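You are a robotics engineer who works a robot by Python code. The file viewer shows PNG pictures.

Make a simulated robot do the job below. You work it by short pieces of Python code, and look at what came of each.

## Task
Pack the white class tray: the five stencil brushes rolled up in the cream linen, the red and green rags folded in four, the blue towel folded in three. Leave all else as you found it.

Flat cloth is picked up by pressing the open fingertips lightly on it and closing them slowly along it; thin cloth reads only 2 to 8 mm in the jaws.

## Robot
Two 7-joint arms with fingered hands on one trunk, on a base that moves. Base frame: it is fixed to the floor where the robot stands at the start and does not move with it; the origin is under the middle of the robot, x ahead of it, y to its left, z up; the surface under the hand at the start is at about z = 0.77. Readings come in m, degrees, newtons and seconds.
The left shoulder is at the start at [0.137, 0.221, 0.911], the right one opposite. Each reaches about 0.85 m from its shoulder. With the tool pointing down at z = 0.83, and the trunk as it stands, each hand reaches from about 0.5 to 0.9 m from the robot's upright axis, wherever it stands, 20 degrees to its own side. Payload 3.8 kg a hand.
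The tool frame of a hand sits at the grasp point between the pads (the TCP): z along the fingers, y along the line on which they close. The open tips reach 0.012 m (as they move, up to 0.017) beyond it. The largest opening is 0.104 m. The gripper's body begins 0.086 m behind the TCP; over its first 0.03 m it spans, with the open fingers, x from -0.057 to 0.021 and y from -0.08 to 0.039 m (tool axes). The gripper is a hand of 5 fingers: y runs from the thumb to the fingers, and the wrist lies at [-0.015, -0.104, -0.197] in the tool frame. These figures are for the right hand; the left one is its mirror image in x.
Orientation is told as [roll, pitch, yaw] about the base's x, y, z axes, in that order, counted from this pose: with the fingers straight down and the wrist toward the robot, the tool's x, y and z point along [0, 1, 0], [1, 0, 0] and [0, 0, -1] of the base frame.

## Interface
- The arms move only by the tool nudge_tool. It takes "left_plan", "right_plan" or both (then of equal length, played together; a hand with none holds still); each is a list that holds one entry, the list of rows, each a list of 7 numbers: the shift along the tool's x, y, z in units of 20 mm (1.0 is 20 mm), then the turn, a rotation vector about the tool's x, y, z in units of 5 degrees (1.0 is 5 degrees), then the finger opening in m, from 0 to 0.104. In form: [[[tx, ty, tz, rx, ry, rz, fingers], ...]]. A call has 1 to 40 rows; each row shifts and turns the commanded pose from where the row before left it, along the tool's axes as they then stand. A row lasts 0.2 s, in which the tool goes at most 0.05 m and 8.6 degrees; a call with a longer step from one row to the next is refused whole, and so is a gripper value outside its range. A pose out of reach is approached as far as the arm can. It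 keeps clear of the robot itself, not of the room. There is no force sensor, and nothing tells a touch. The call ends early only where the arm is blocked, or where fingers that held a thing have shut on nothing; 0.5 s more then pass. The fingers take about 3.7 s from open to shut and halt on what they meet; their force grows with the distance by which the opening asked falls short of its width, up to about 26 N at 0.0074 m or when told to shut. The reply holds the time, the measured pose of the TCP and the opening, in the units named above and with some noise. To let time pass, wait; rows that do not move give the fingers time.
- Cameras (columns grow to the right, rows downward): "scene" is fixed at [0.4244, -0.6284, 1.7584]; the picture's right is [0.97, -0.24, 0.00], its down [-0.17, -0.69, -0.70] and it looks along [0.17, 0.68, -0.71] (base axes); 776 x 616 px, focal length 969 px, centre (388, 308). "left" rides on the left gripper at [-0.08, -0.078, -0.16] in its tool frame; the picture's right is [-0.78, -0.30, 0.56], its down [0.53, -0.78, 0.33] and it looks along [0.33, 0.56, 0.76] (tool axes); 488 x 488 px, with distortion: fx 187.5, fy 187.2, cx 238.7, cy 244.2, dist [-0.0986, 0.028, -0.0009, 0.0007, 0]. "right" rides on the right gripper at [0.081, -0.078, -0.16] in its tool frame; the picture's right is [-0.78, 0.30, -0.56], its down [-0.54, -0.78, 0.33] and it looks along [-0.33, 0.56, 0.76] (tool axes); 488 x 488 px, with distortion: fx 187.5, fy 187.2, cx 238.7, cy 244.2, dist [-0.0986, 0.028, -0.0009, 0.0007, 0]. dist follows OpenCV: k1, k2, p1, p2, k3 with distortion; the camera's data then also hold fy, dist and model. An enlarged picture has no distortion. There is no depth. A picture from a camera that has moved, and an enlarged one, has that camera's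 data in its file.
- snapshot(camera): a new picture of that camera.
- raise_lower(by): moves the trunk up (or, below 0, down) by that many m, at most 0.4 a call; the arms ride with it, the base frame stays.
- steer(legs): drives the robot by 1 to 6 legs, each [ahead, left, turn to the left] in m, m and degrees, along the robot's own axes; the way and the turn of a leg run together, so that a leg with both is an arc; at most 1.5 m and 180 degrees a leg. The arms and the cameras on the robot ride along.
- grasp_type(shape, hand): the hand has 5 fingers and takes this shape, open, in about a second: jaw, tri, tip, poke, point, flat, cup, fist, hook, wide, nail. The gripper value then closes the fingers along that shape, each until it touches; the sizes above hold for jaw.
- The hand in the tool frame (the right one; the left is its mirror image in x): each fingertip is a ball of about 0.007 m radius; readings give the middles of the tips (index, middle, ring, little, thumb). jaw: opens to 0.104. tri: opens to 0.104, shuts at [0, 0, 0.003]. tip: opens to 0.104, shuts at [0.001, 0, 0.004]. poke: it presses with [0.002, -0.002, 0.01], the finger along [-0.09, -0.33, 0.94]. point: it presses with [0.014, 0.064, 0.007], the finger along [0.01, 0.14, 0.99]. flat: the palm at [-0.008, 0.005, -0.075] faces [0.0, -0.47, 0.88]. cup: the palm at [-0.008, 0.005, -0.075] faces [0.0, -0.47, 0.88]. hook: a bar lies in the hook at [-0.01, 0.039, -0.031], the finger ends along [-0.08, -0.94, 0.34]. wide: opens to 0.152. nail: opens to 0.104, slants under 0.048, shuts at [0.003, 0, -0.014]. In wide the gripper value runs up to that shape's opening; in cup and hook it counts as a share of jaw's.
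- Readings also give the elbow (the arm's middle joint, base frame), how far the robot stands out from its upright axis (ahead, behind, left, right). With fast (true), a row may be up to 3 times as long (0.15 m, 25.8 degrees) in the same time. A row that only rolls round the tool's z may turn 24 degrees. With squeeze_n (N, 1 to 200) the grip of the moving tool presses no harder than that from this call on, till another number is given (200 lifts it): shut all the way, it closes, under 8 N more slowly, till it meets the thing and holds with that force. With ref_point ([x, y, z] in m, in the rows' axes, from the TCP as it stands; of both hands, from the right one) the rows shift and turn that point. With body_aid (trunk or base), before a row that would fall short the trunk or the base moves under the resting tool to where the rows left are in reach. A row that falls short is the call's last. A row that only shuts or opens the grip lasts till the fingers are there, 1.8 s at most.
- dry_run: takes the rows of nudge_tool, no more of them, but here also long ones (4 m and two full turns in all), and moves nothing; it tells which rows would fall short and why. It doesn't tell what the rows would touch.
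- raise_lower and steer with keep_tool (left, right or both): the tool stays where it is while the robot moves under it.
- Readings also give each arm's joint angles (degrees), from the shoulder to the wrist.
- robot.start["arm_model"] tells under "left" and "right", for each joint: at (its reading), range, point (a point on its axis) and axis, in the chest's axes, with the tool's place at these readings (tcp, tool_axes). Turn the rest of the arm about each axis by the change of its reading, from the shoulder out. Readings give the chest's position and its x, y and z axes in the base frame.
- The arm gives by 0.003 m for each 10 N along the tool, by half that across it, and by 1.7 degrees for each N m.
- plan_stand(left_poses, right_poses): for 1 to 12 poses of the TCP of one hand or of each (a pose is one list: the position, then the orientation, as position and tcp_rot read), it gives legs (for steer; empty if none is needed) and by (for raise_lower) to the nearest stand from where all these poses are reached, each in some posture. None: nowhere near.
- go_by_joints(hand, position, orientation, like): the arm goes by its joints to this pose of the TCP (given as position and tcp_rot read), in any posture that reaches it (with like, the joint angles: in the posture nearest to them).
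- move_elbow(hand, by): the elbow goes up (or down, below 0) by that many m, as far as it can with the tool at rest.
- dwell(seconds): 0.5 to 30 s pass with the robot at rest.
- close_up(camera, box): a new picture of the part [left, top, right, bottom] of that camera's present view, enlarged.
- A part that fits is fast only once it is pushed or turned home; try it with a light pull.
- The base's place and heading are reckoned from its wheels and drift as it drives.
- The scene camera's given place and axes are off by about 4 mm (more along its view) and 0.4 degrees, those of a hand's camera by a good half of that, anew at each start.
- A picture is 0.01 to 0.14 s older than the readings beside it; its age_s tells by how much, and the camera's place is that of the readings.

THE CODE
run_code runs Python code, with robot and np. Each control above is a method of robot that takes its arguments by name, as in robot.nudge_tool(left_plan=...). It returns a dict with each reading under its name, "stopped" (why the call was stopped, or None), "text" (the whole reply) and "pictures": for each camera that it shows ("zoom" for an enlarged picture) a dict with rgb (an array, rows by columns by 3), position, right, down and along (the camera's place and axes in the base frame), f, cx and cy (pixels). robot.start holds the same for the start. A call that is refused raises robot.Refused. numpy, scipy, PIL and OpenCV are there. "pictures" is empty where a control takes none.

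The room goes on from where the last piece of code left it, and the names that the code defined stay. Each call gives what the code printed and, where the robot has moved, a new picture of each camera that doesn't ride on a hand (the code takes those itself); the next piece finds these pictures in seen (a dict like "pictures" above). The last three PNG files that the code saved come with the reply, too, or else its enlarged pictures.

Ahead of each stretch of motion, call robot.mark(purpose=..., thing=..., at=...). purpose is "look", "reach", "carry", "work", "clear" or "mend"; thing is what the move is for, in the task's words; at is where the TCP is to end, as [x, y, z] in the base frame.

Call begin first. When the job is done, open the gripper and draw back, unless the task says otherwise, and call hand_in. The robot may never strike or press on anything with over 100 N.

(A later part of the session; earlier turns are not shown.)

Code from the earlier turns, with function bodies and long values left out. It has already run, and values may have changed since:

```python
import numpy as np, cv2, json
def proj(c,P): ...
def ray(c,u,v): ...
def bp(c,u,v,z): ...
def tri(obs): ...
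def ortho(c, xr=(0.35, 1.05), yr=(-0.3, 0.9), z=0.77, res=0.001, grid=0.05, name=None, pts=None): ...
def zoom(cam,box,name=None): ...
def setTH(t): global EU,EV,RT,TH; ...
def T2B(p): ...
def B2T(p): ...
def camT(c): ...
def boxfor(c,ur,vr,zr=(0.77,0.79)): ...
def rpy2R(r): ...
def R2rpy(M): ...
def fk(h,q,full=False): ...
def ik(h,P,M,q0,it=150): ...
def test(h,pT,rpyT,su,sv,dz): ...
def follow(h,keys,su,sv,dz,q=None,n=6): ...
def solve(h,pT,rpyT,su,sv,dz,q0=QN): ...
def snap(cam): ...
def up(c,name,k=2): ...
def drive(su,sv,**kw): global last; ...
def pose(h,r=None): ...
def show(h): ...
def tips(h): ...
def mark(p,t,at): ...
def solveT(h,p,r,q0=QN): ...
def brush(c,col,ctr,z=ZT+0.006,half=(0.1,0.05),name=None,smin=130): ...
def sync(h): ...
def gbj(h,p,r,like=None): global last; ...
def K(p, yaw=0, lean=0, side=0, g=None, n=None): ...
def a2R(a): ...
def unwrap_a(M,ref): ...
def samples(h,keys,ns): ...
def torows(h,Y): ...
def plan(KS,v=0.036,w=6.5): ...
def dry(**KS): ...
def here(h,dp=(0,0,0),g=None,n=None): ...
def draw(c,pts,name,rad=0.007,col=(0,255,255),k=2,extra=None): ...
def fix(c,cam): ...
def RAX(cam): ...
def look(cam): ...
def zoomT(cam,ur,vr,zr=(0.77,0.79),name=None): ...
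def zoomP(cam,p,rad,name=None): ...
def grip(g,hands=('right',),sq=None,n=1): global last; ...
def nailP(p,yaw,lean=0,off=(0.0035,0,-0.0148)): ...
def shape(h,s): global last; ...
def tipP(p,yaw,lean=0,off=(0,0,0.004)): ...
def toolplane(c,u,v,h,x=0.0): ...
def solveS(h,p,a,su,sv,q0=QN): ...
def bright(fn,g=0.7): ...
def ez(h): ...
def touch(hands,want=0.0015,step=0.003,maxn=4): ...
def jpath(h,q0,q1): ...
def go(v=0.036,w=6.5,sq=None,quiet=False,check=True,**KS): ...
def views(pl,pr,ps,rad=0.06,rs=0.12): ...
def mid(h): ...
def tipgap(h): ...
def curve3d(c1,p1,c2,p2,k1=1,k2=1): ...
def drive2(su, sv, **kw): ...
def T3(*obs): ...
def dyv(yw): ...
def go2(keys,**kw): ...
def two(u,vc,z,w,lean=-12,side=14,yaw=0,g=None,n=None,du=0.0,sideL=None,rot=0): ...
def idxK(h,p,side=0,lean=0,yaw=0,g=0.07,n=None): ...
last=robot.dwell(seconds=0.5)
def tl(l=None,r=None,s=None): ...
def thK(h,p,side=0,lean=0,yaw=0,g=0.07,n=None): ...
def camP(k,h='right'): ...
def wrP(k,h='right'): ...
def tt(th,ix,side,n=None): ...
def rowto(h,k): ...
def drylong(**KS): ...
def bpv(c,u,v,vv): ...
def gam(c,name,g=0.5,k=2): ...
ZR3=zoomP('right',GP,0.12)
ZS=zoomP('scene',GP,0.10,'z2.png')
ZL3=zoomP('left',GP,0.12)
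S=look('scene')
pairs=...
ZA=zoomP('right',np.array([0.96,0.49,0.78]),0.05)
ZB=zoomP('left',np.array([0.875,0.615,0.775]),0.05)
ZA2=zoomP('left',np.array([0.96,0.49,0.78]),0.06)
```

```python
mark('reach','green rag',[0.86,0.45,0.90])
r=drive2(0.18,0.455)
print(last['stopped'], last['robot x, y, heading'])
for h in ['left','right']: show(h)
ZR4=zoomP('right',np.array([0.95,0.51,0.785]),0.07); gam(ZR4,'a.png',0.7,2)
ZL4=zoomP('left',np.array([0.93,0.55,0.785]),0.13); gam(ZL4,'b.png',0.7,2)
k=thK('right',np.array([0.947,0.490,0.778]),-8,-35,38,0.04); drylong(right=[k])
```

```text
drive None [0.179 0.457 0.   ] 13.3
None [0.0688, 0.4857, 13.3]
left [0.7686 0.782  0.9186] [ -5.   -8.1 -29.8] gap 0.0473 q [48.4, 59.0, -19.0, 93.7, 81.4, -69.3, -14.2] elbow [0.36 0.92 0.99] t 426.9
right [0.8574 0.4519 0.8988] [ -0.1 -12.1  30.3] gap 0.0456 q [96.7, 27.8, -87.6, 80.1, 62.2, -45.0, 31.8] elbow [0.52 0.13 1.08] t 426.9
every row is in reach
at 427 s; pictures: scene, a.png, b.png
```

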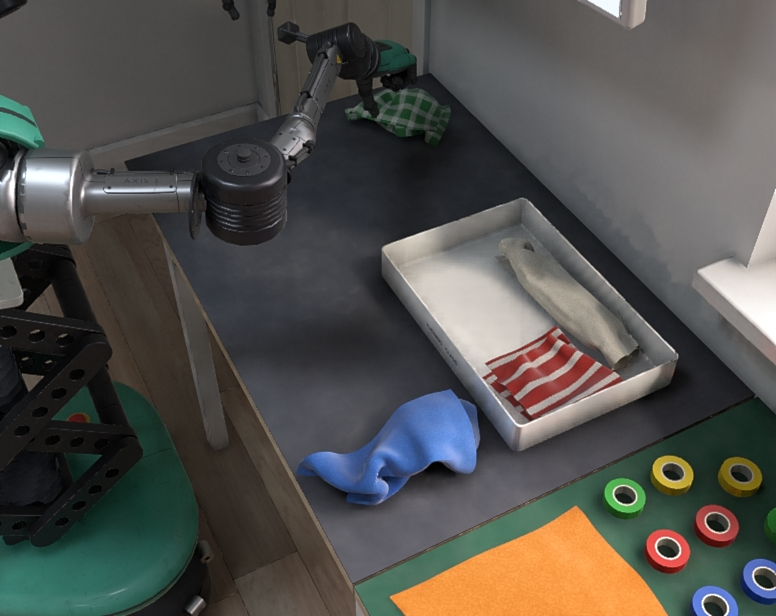

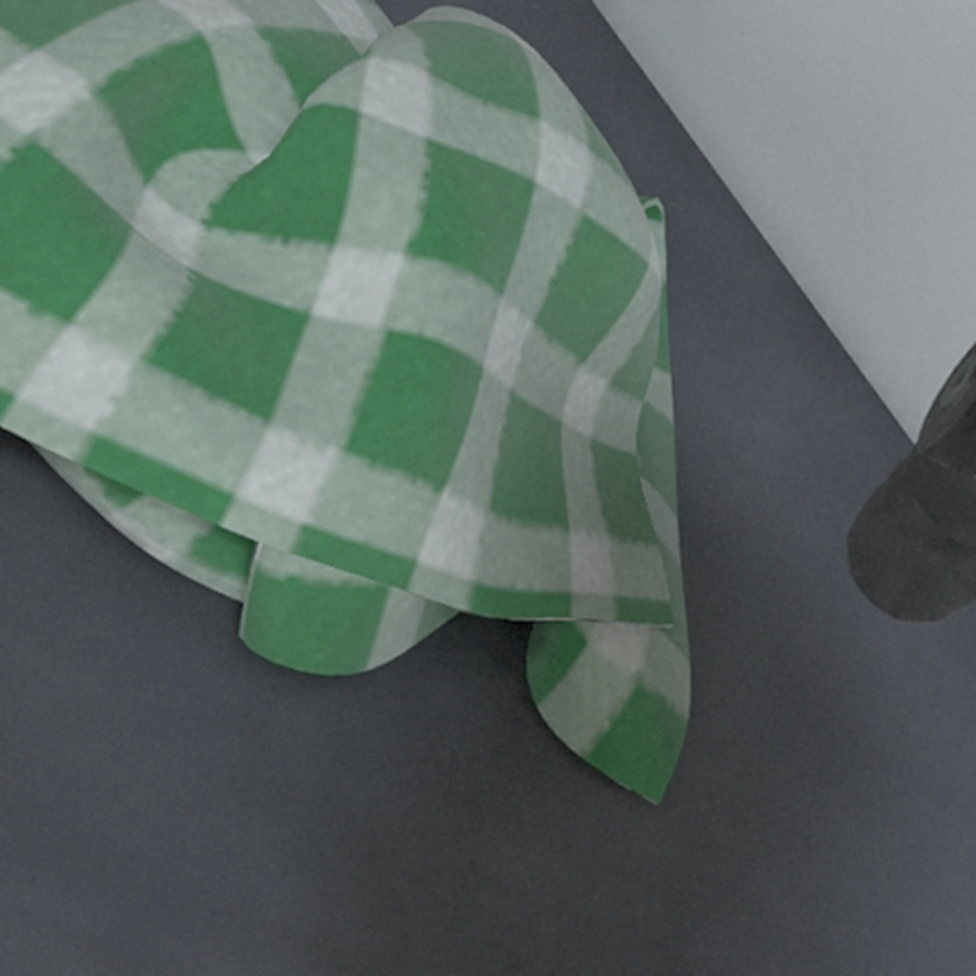

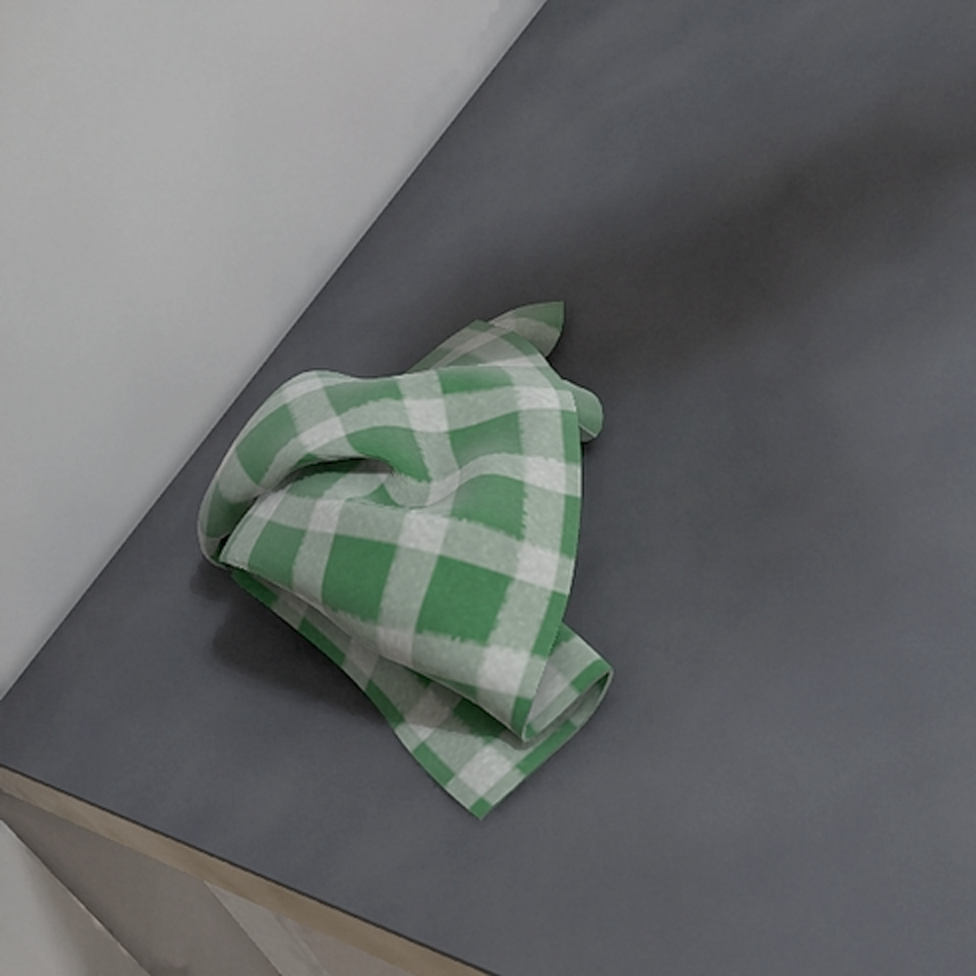

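```python
mark('reach','green rag',[0.96,0.50,0.795])
k0=thK('right',np.array([0.924,0.468,0.784]),-8,-35,40,0.04)
go(right=[k0])
print(tips('right'))
ZR5=zoomP('right',np.array([0.95,0.495,0.785]),0.055); gam(ZR5,'a.png',0.7,2)
ZL5=zoomP('left',np.array([0.95,0.495,0.785]),0.07); gam(ZL5,'b.png',0.7,2)
ZS=zoomP('scene',np.array([0.95,0.495,0.785]),0.1); gam(ZS,'c.png',0.7,2)
```

```text
right [0.939  0.4818 0.8024] [ -8.  -34.7  40.4] gap 0.0401 q [78.3, 15.3, -82.8, 53.0, 31.9, -7.0, 33.8] elbow [0.51 0.19 0.99] t 428.1
   err mm [-0.7  0.1  0.2] rows 4
[[0.95779146 0.49656923 0.81465769]
 [0.91856492 0.46144155 0.83973545]
 [0.92073313 0.44426898 0.84585277]
 [0.92266735 0.4317805  0.85294197]
 [0.92314114 0.4677244  0.78385492]]
at 428 s; pictures: scene, a.png, b.png, c.png
```

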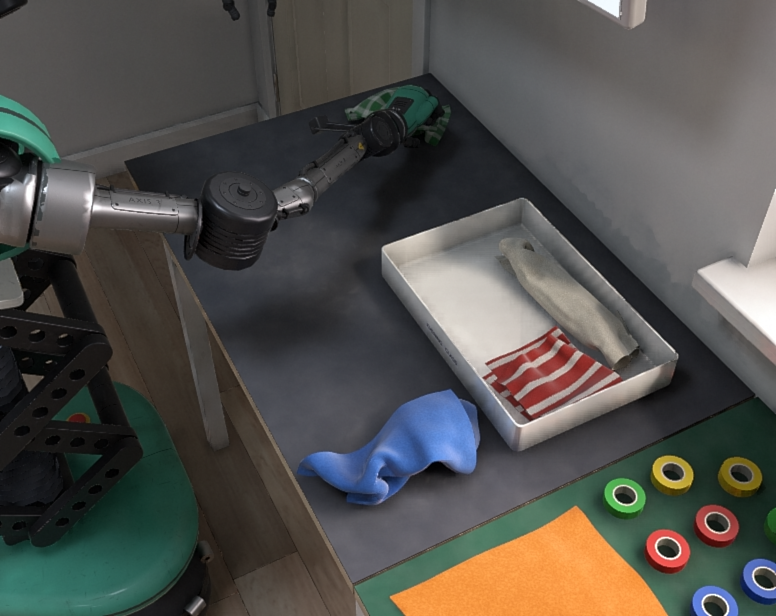

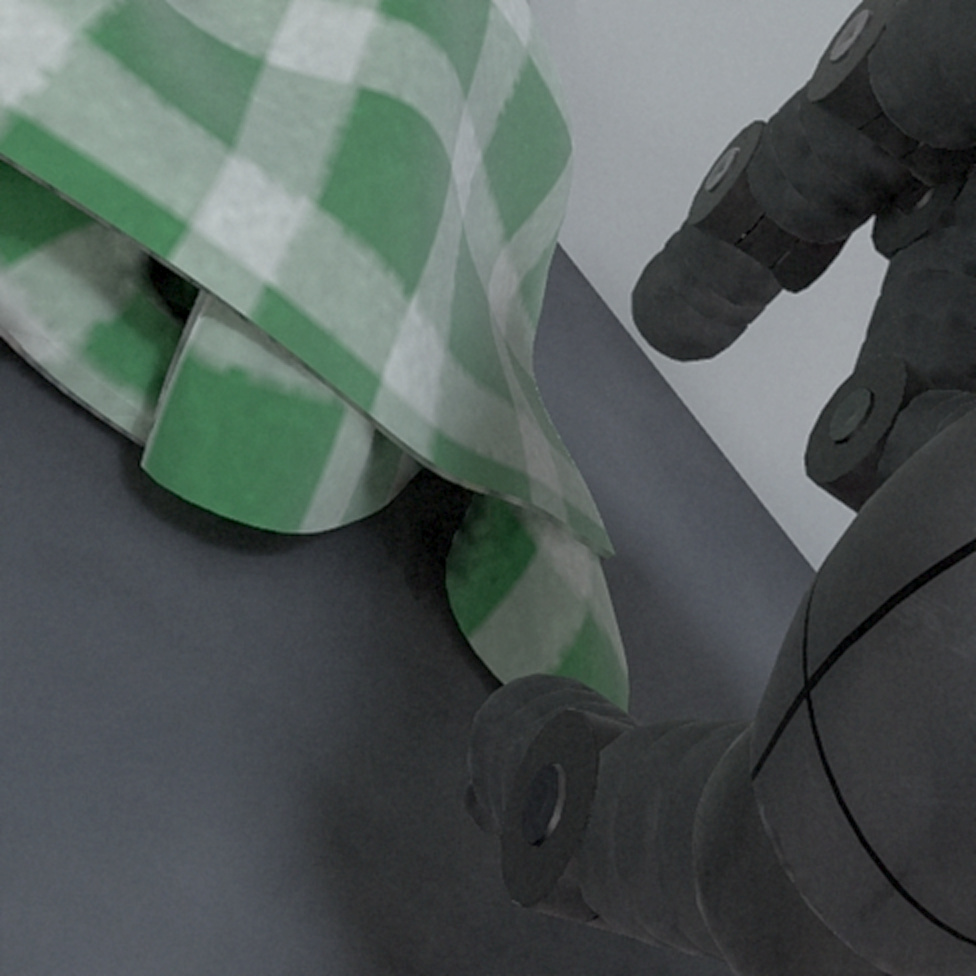

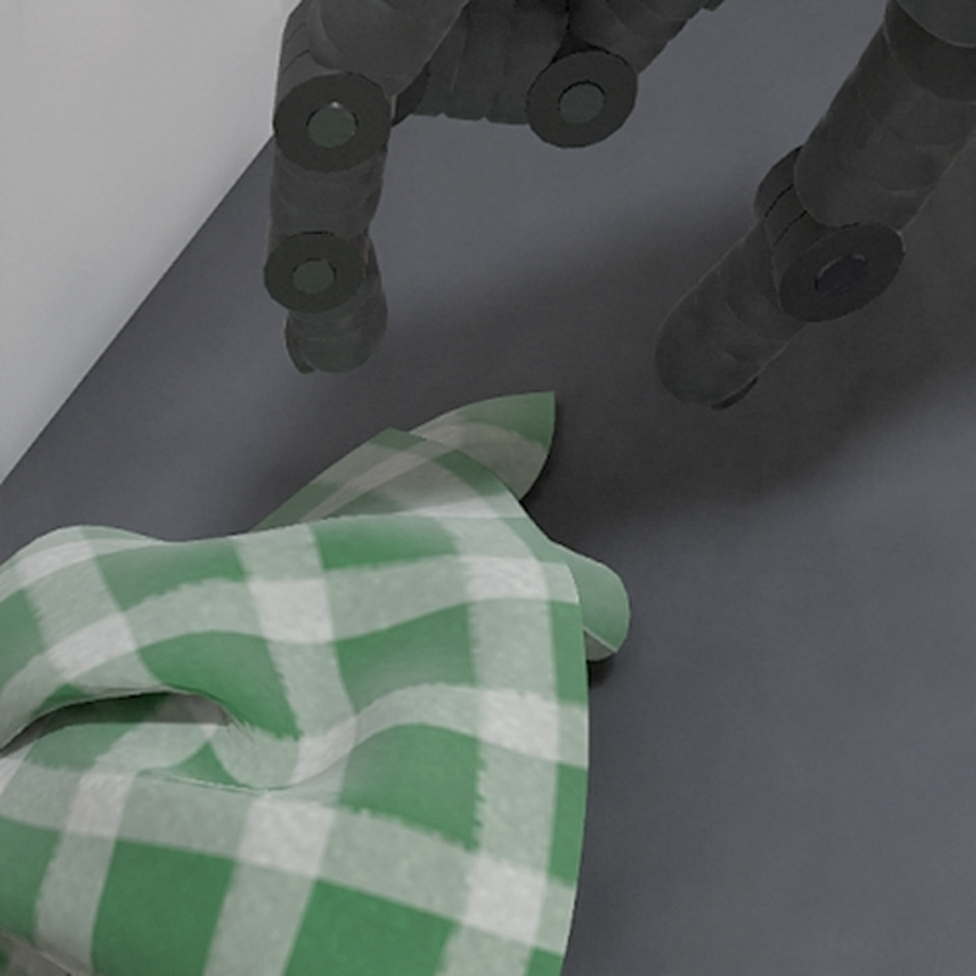

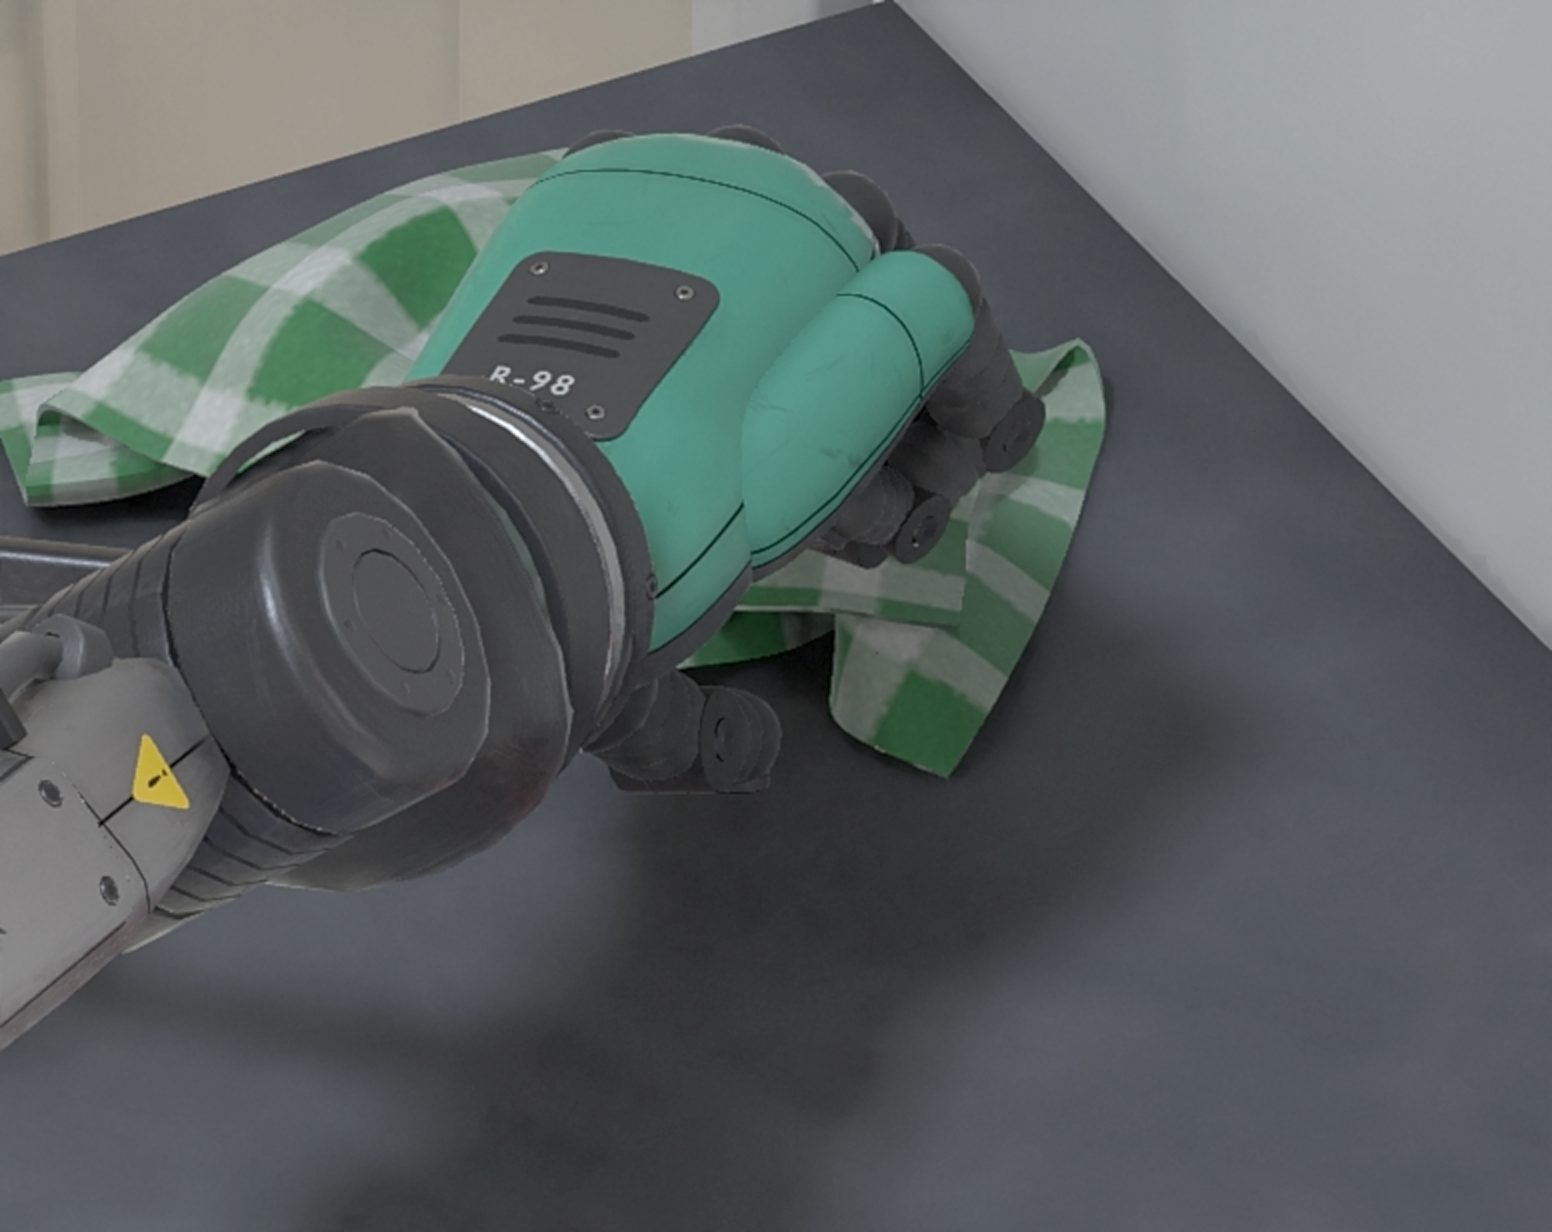

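```python
obs=[('A',(737,722),(672,627),(612,556)),('D',(729,819),(659,804),None),('C',(480,703),(240,635),(142,465)),('x5',(595,665),(452,543),(415,368)),('x6',(693,690),(592,562),(548,462)),
('e6l',(675,709),(572,620),(528,505)),('e5r',(612,697),(470,614),(428,462)),('e5l',(577,683),(408,590),(370,418)),('x4',(495,603),(285,475),(250,212))]
for nm,a,b,c in obs:
    o=[(ZR4,b[0],b[1],2)]
    if c: o.append((ZR5,c[0],c[1],2))
    print(nm, T3(*o) if c else None, T3((ZR3,a[0],a[1],2),*o))
draw(ZR5,tips('right')[[0,4]],'a.png')
```

```text
A (array([0.9624, 0.4801, 0.7853]), array([0.001, 0.001])) (array([0.9657, 0.4798, 0.7832]), array([0.0011, 0.001 , 0.0017]))
D None (array([0.956 , 0.4585, 0.7681]), array([0.0004, 0.0004]))
C (array([0.9021, 0.5104, 0.7802]), array([0.0003, 0.0003])) (array([0.9052, 0.5105, 0.7772]), array([0.0016, 0.0007, 0.0015]))
x5 (array([0.9269, 0.5053, 0.7965]), array([0.0006, 0.0006])) (array([0.9285, 0.5045, 0.7945]), array([0.0025, 0.0005, 0.0021]))
x6 (array([0.9517, 0.4932, 0.7907]), array([0., 0.])) (array([0.9559, 0.4926, 0.7875]), array([0.0024, 0.0013, 0.0017]))
e6l (array([0.9425, 0.4886, 0.79  ]), array([0.001, 0.001])) (array([0.9463, 0.4883, 0.7873]), array([0.0016, 0.001 , 0.002 ]))
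e5r (array([0.9263, 0.4966, 0.7917]), array([0.001, 0.001])) (array([0.93  , 0.4964, 0.7889]), array([0.0017, 0.0009, 0.0021]))
e5l (array([0.9189, 0.5029, 0.7932]), array([0.0004, 0.0004])) (array([0.9227, 0.5027, 0.7901]), array([0.0021, 0.001 , 0.0018]))
x4 (array([0.9053, 0.522 , 0.8029]), array([0.0003, 0.0003])) (array([0.9074, 0.5221, 0.8013]), array([0.0013, 0.0006, 0.0012]))
at 428 s; pictures: a.png
```

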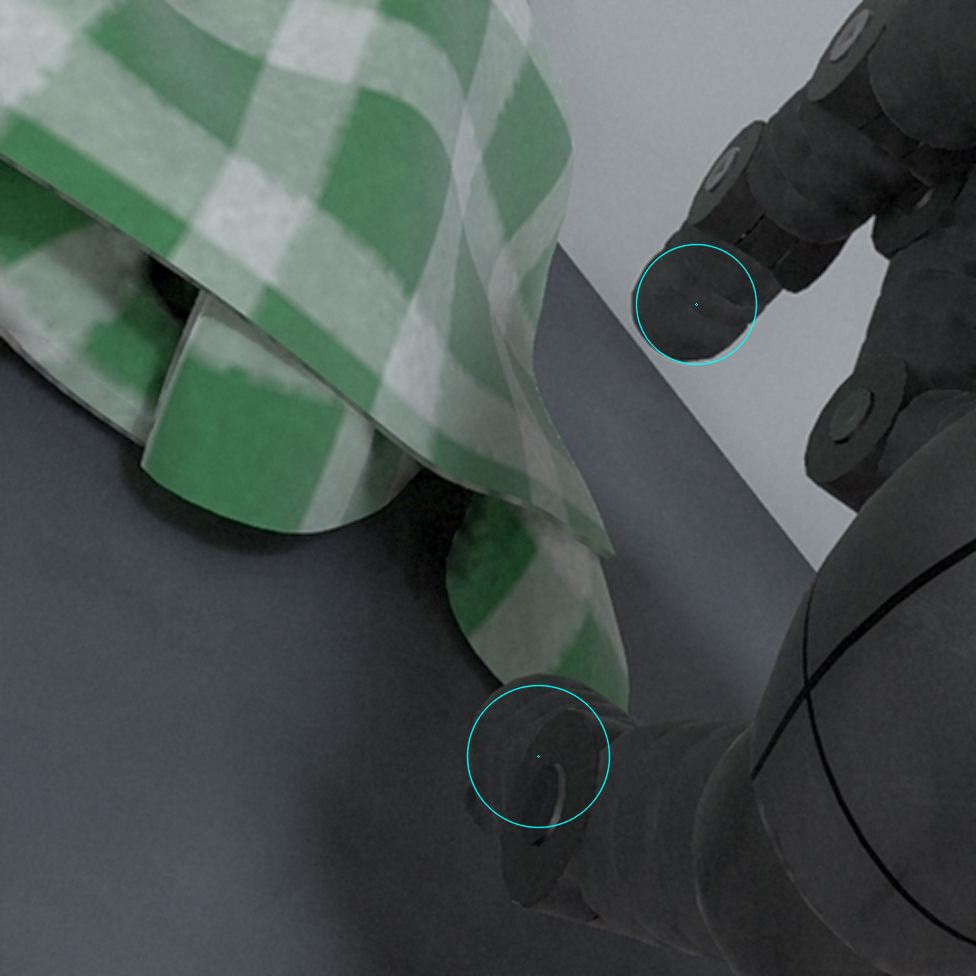

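```python
ks=[thK('right',np.array([0.931,0.479,0.7795]),-8,-35,42,0.04,n=2),thK('right',np.array([0.9445,0.4975,0.780]),-8,-35,42,0.04,n=3)]
go(right=ks)
print(tips('right'))
ZR5=zoomP('right',np.array([0.95,0.495,0.79]),0.055); gam(ZR5,'a.png',0.7,2)
ZL5=zoomP('left',np.array([0.95,0.495,0.785]),0.07); gam(ZL5,'b.png',0.7,2)
ZS=zoomP('scene',np.array([0.95,0.495,0.785]),0.1); gam(ZS,'c.png',0.7,2)
```

```text
right [0.9594 0.512  0.7984] [ -8.2 -34.9  42. ] gap 0.0405 q [85.9, 3.1, -102.2, 34.1, 42.0, 3.7, 41.8] elbow [0.53 0.25 1.01] t 429.5
   err mm [-0.2  0.3  0.2] rows 5
[[0.97774511 0.52728045 0.81074351]
 [0.939393   0.49107551 0.83564106]
 [0.94200801 0.47396826 0.84176674]
 [0.9442551  0.46153664 0.84886359]
 [0.94404568 0.49749406 0.77978226]]
at 429 s; pictures: scene, a.png, b.png, c.png
```

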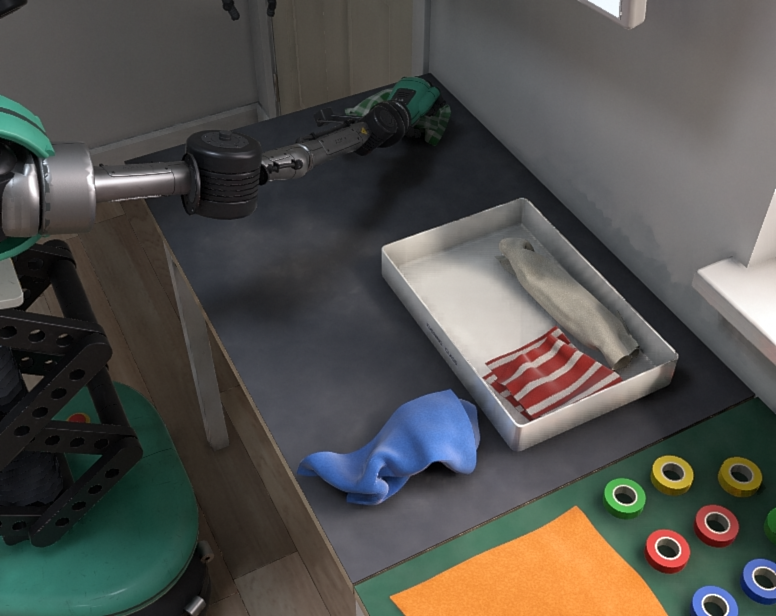

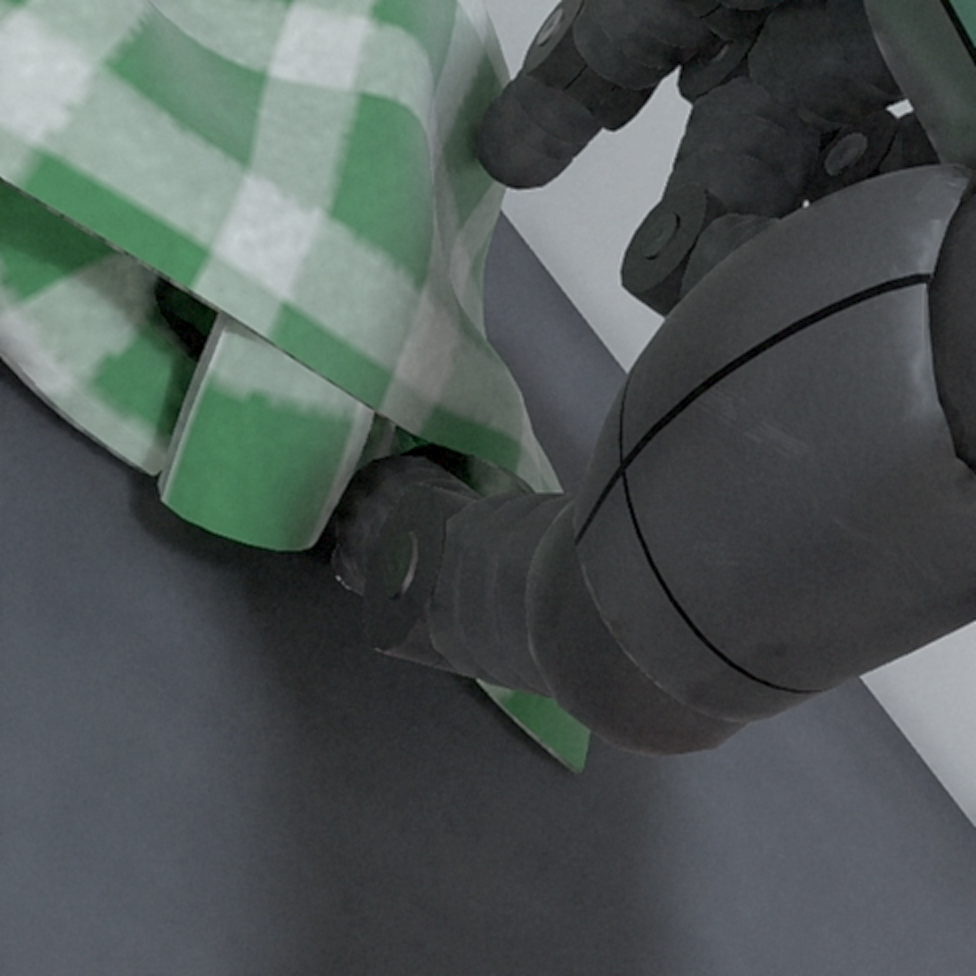

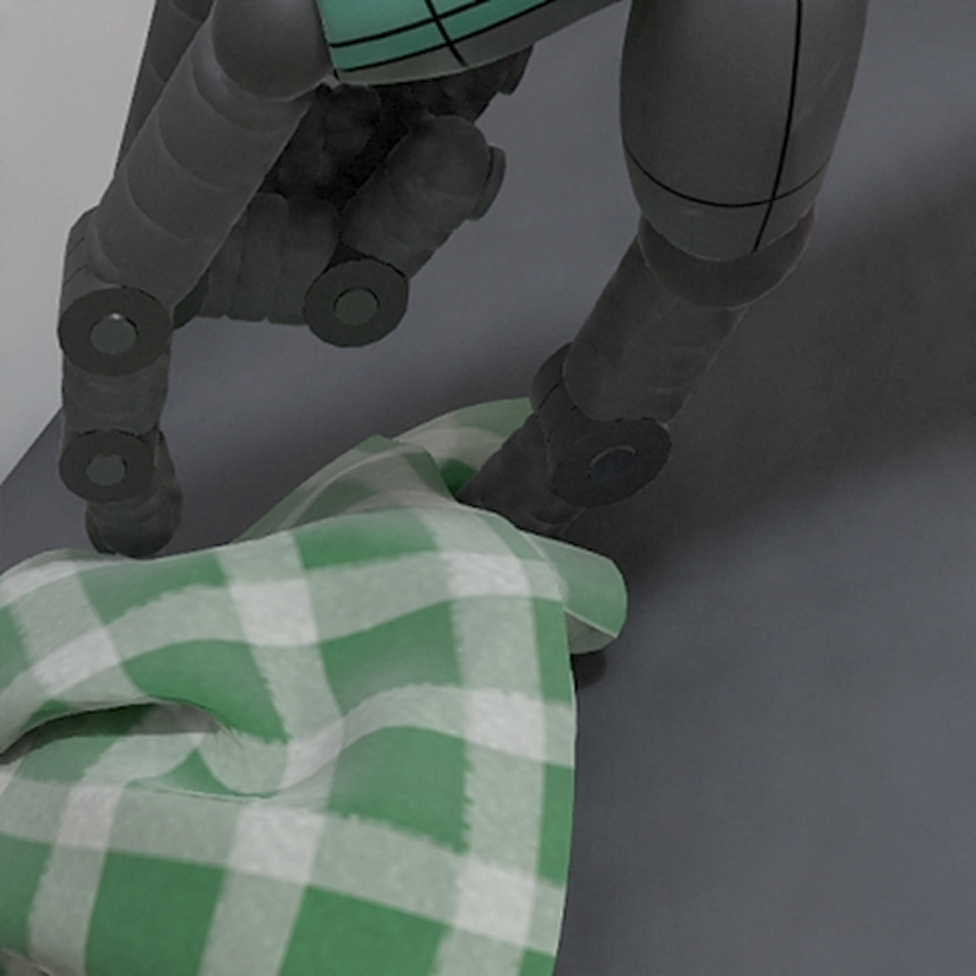

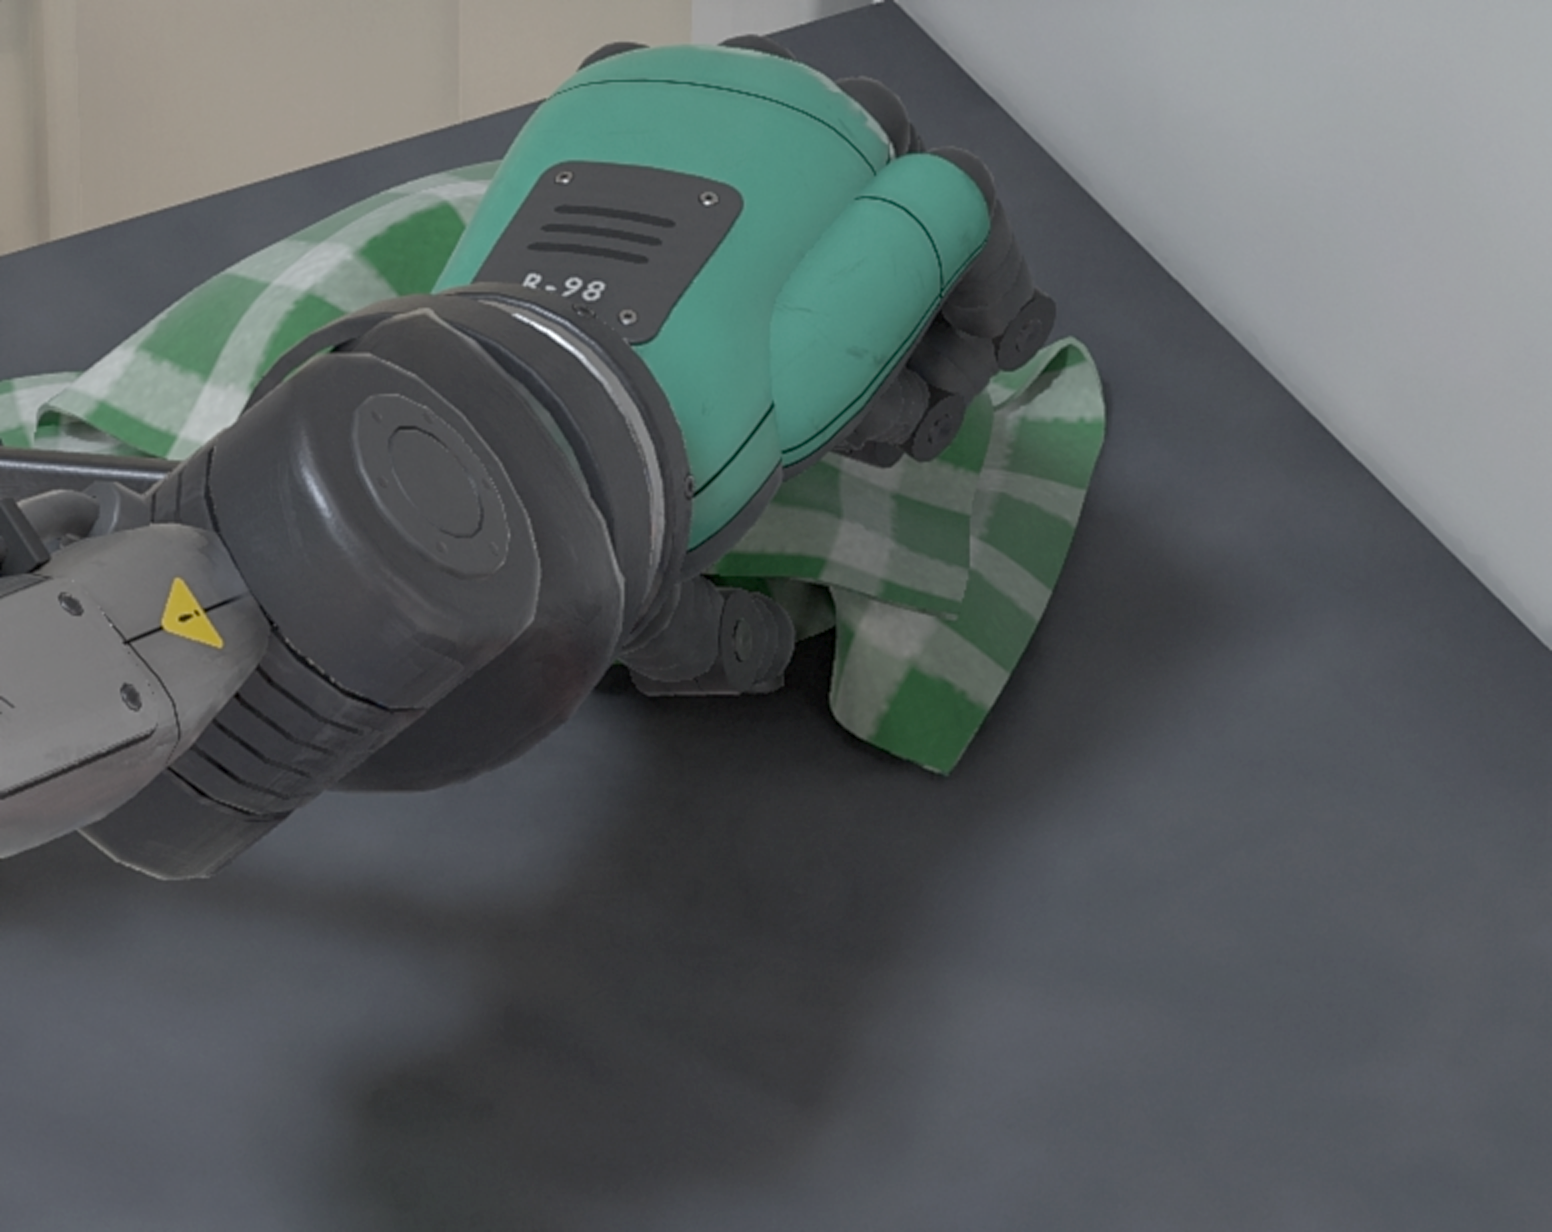

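```python
ks=[thK('right',np.array([0.956,0.4965,0.789]),-8,-35,44,0.032,n=3)]
go(right=ks,sq=12)
print(tips('right'))
ZR5=zoomP('right',np.array([0.955,0.495,0.795]),0.055); gam(ZR5,'a.png',0.7,2)
ZL5=zoomP('left',np.array([0.955,0.495,0.79]),0.07); gam(ZL5,'b.png',0.7,2)
ZS=zoomP('scene',np.array([0.95,0.495,0.785]),0.1); gam(ZS,'c.png',0.7,2)
```

```text
right [0.9681 0.5095 0.8046] [ -8.2 -35.   44.1] gap 0.0289 q [89.4, -2.0, -118.4, 24.9, 43.4, 11.9, 56.4] elbow [0.53 0.27 1.02] t 430.5
   err mm [-0.2  0.5 -0.3] rows 3
[[0.98305575 0.52266401 0.81300794]
 [0.94643142 0.48673517 0.84251704]
 [0.95128216 0.47058574 0.84799484]
 [0.95462669 0.45850873 0.85498484]
 [0.95678571 0.49780423 0.78934116]]
at 431 s; pictures: scene, a.png, b.png, c.png
```

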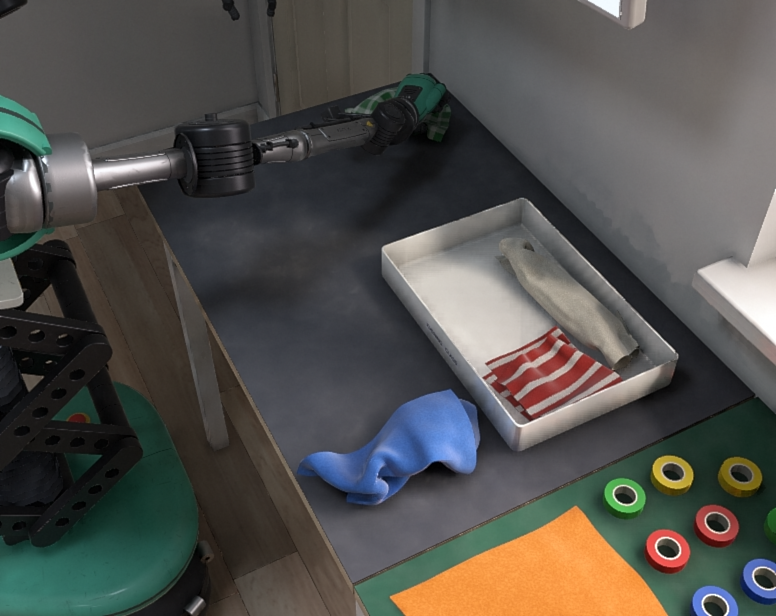

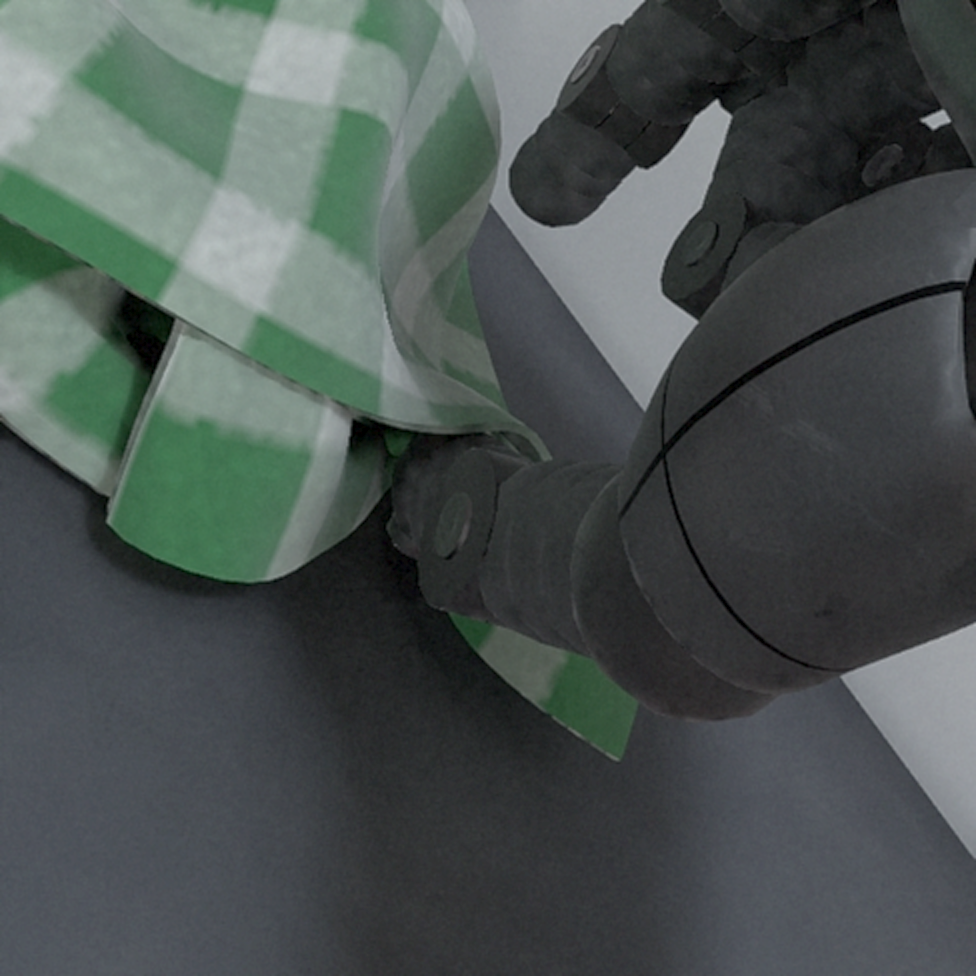

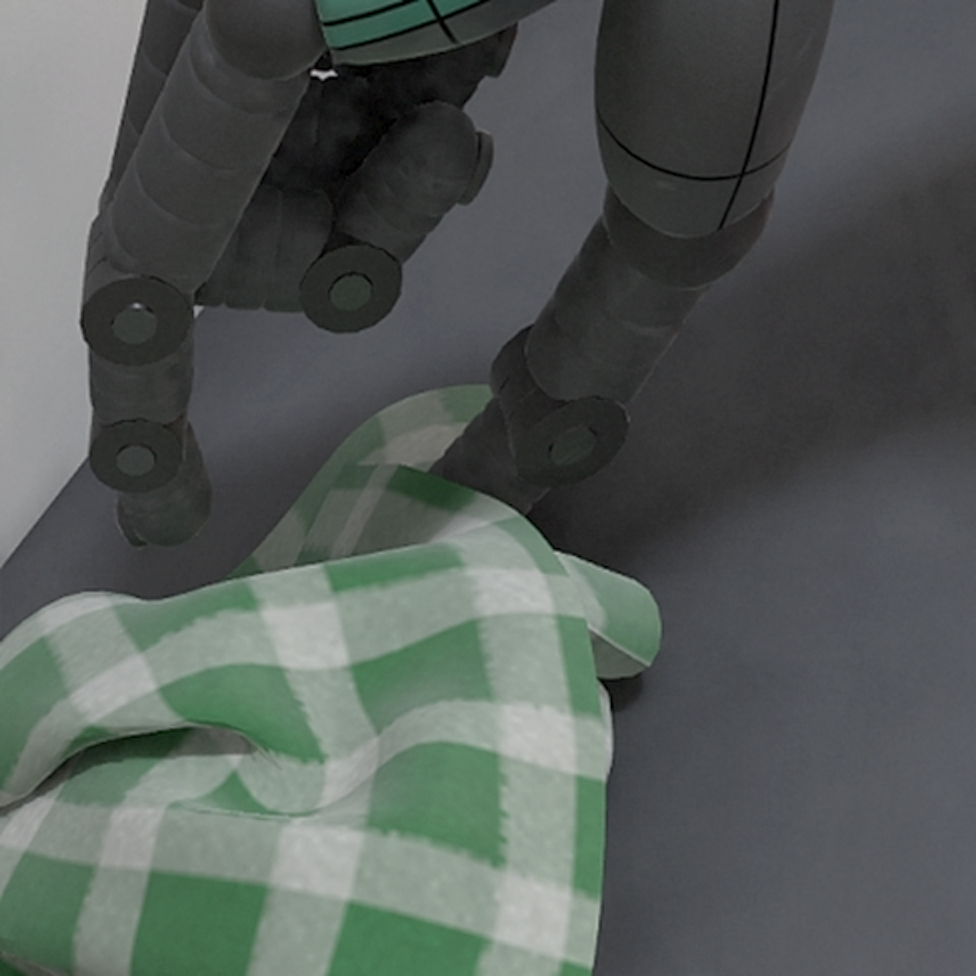

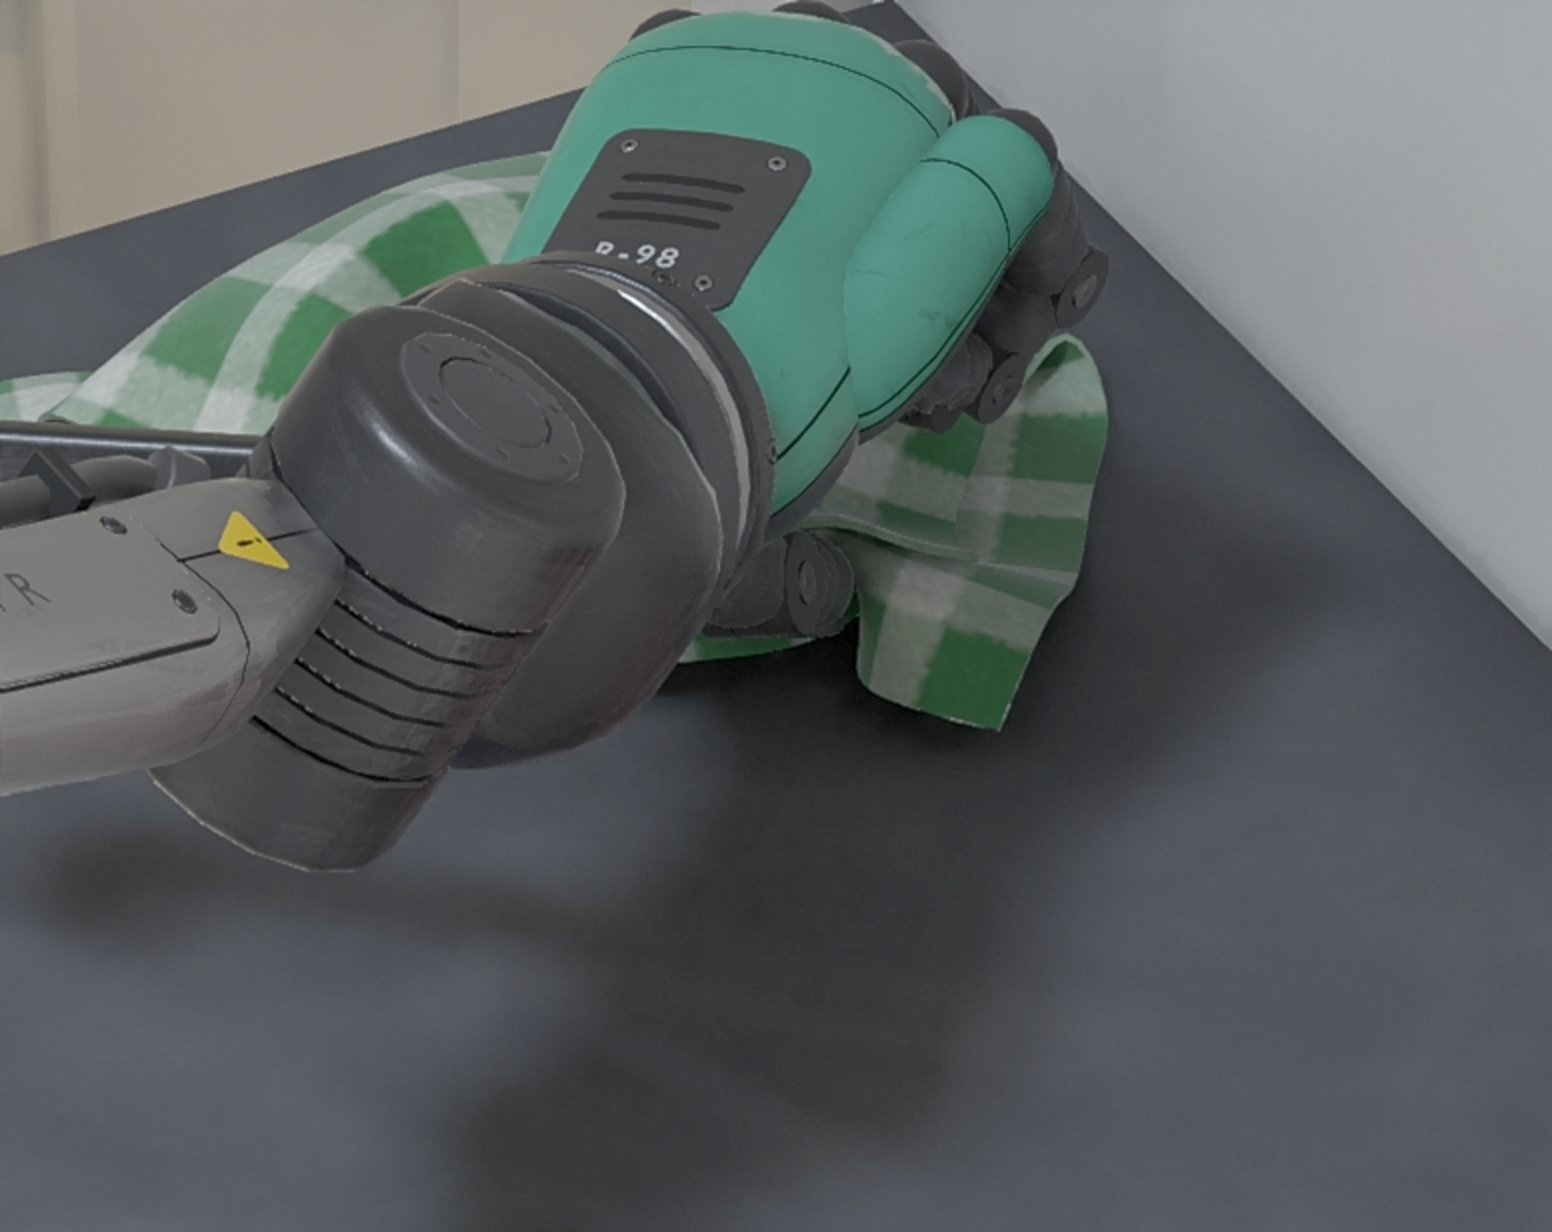

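```python
ks=[thK('right',np.array([0.9575,0.4975,0.798]),-8,-35,44,0.018,n=3),thK('right',np.array([0.9595,0.4995,0.803]),-8,-35,44,0.0,n=3)]
go(right=ks,sq=12)
robot.dwell(seconds=0.5) if last['right_finger_gap']>0.008 else None
print(tips('right'))
ZR5=zoomP('right',np.array([0.96,0.5,0.80]),0.05); gam(ZR5,'a.png',0.7,2)
ZL5=zoomP('left',np.array([0.96,0.5,0.80]),0.06); gam(ZL5,'b.png',0.7,2)
ZS=zoomP('scene',np.array([0.95,0.495,0.785]),0.1); gam(ZS,'c.png',0.7,2)
```

```text
right [0.9625 0.5025 0.8095] [ -8.2 -34.9  44. ] gap 0.0 q [90.1, 3.6, -111.8, 34.0, 43.5, 7.9, 49.6] elbow [0.53 0.25 1.03] t 432.4
   err mm [ 0.1 -0.4 -0.2] rows 6
[[0.96812645 0.50833503 0.80914828]
 [0.94086337 0.47978741 0.84733345]
 [0.9459818  0.46199007 0.85241638]
 [0.94903342 0.45158972 0.85996359]
 [0.95824859 0.49830603 0.80222896]]
at 433 s; pictures: scene, a.png, b.png, c.png
```

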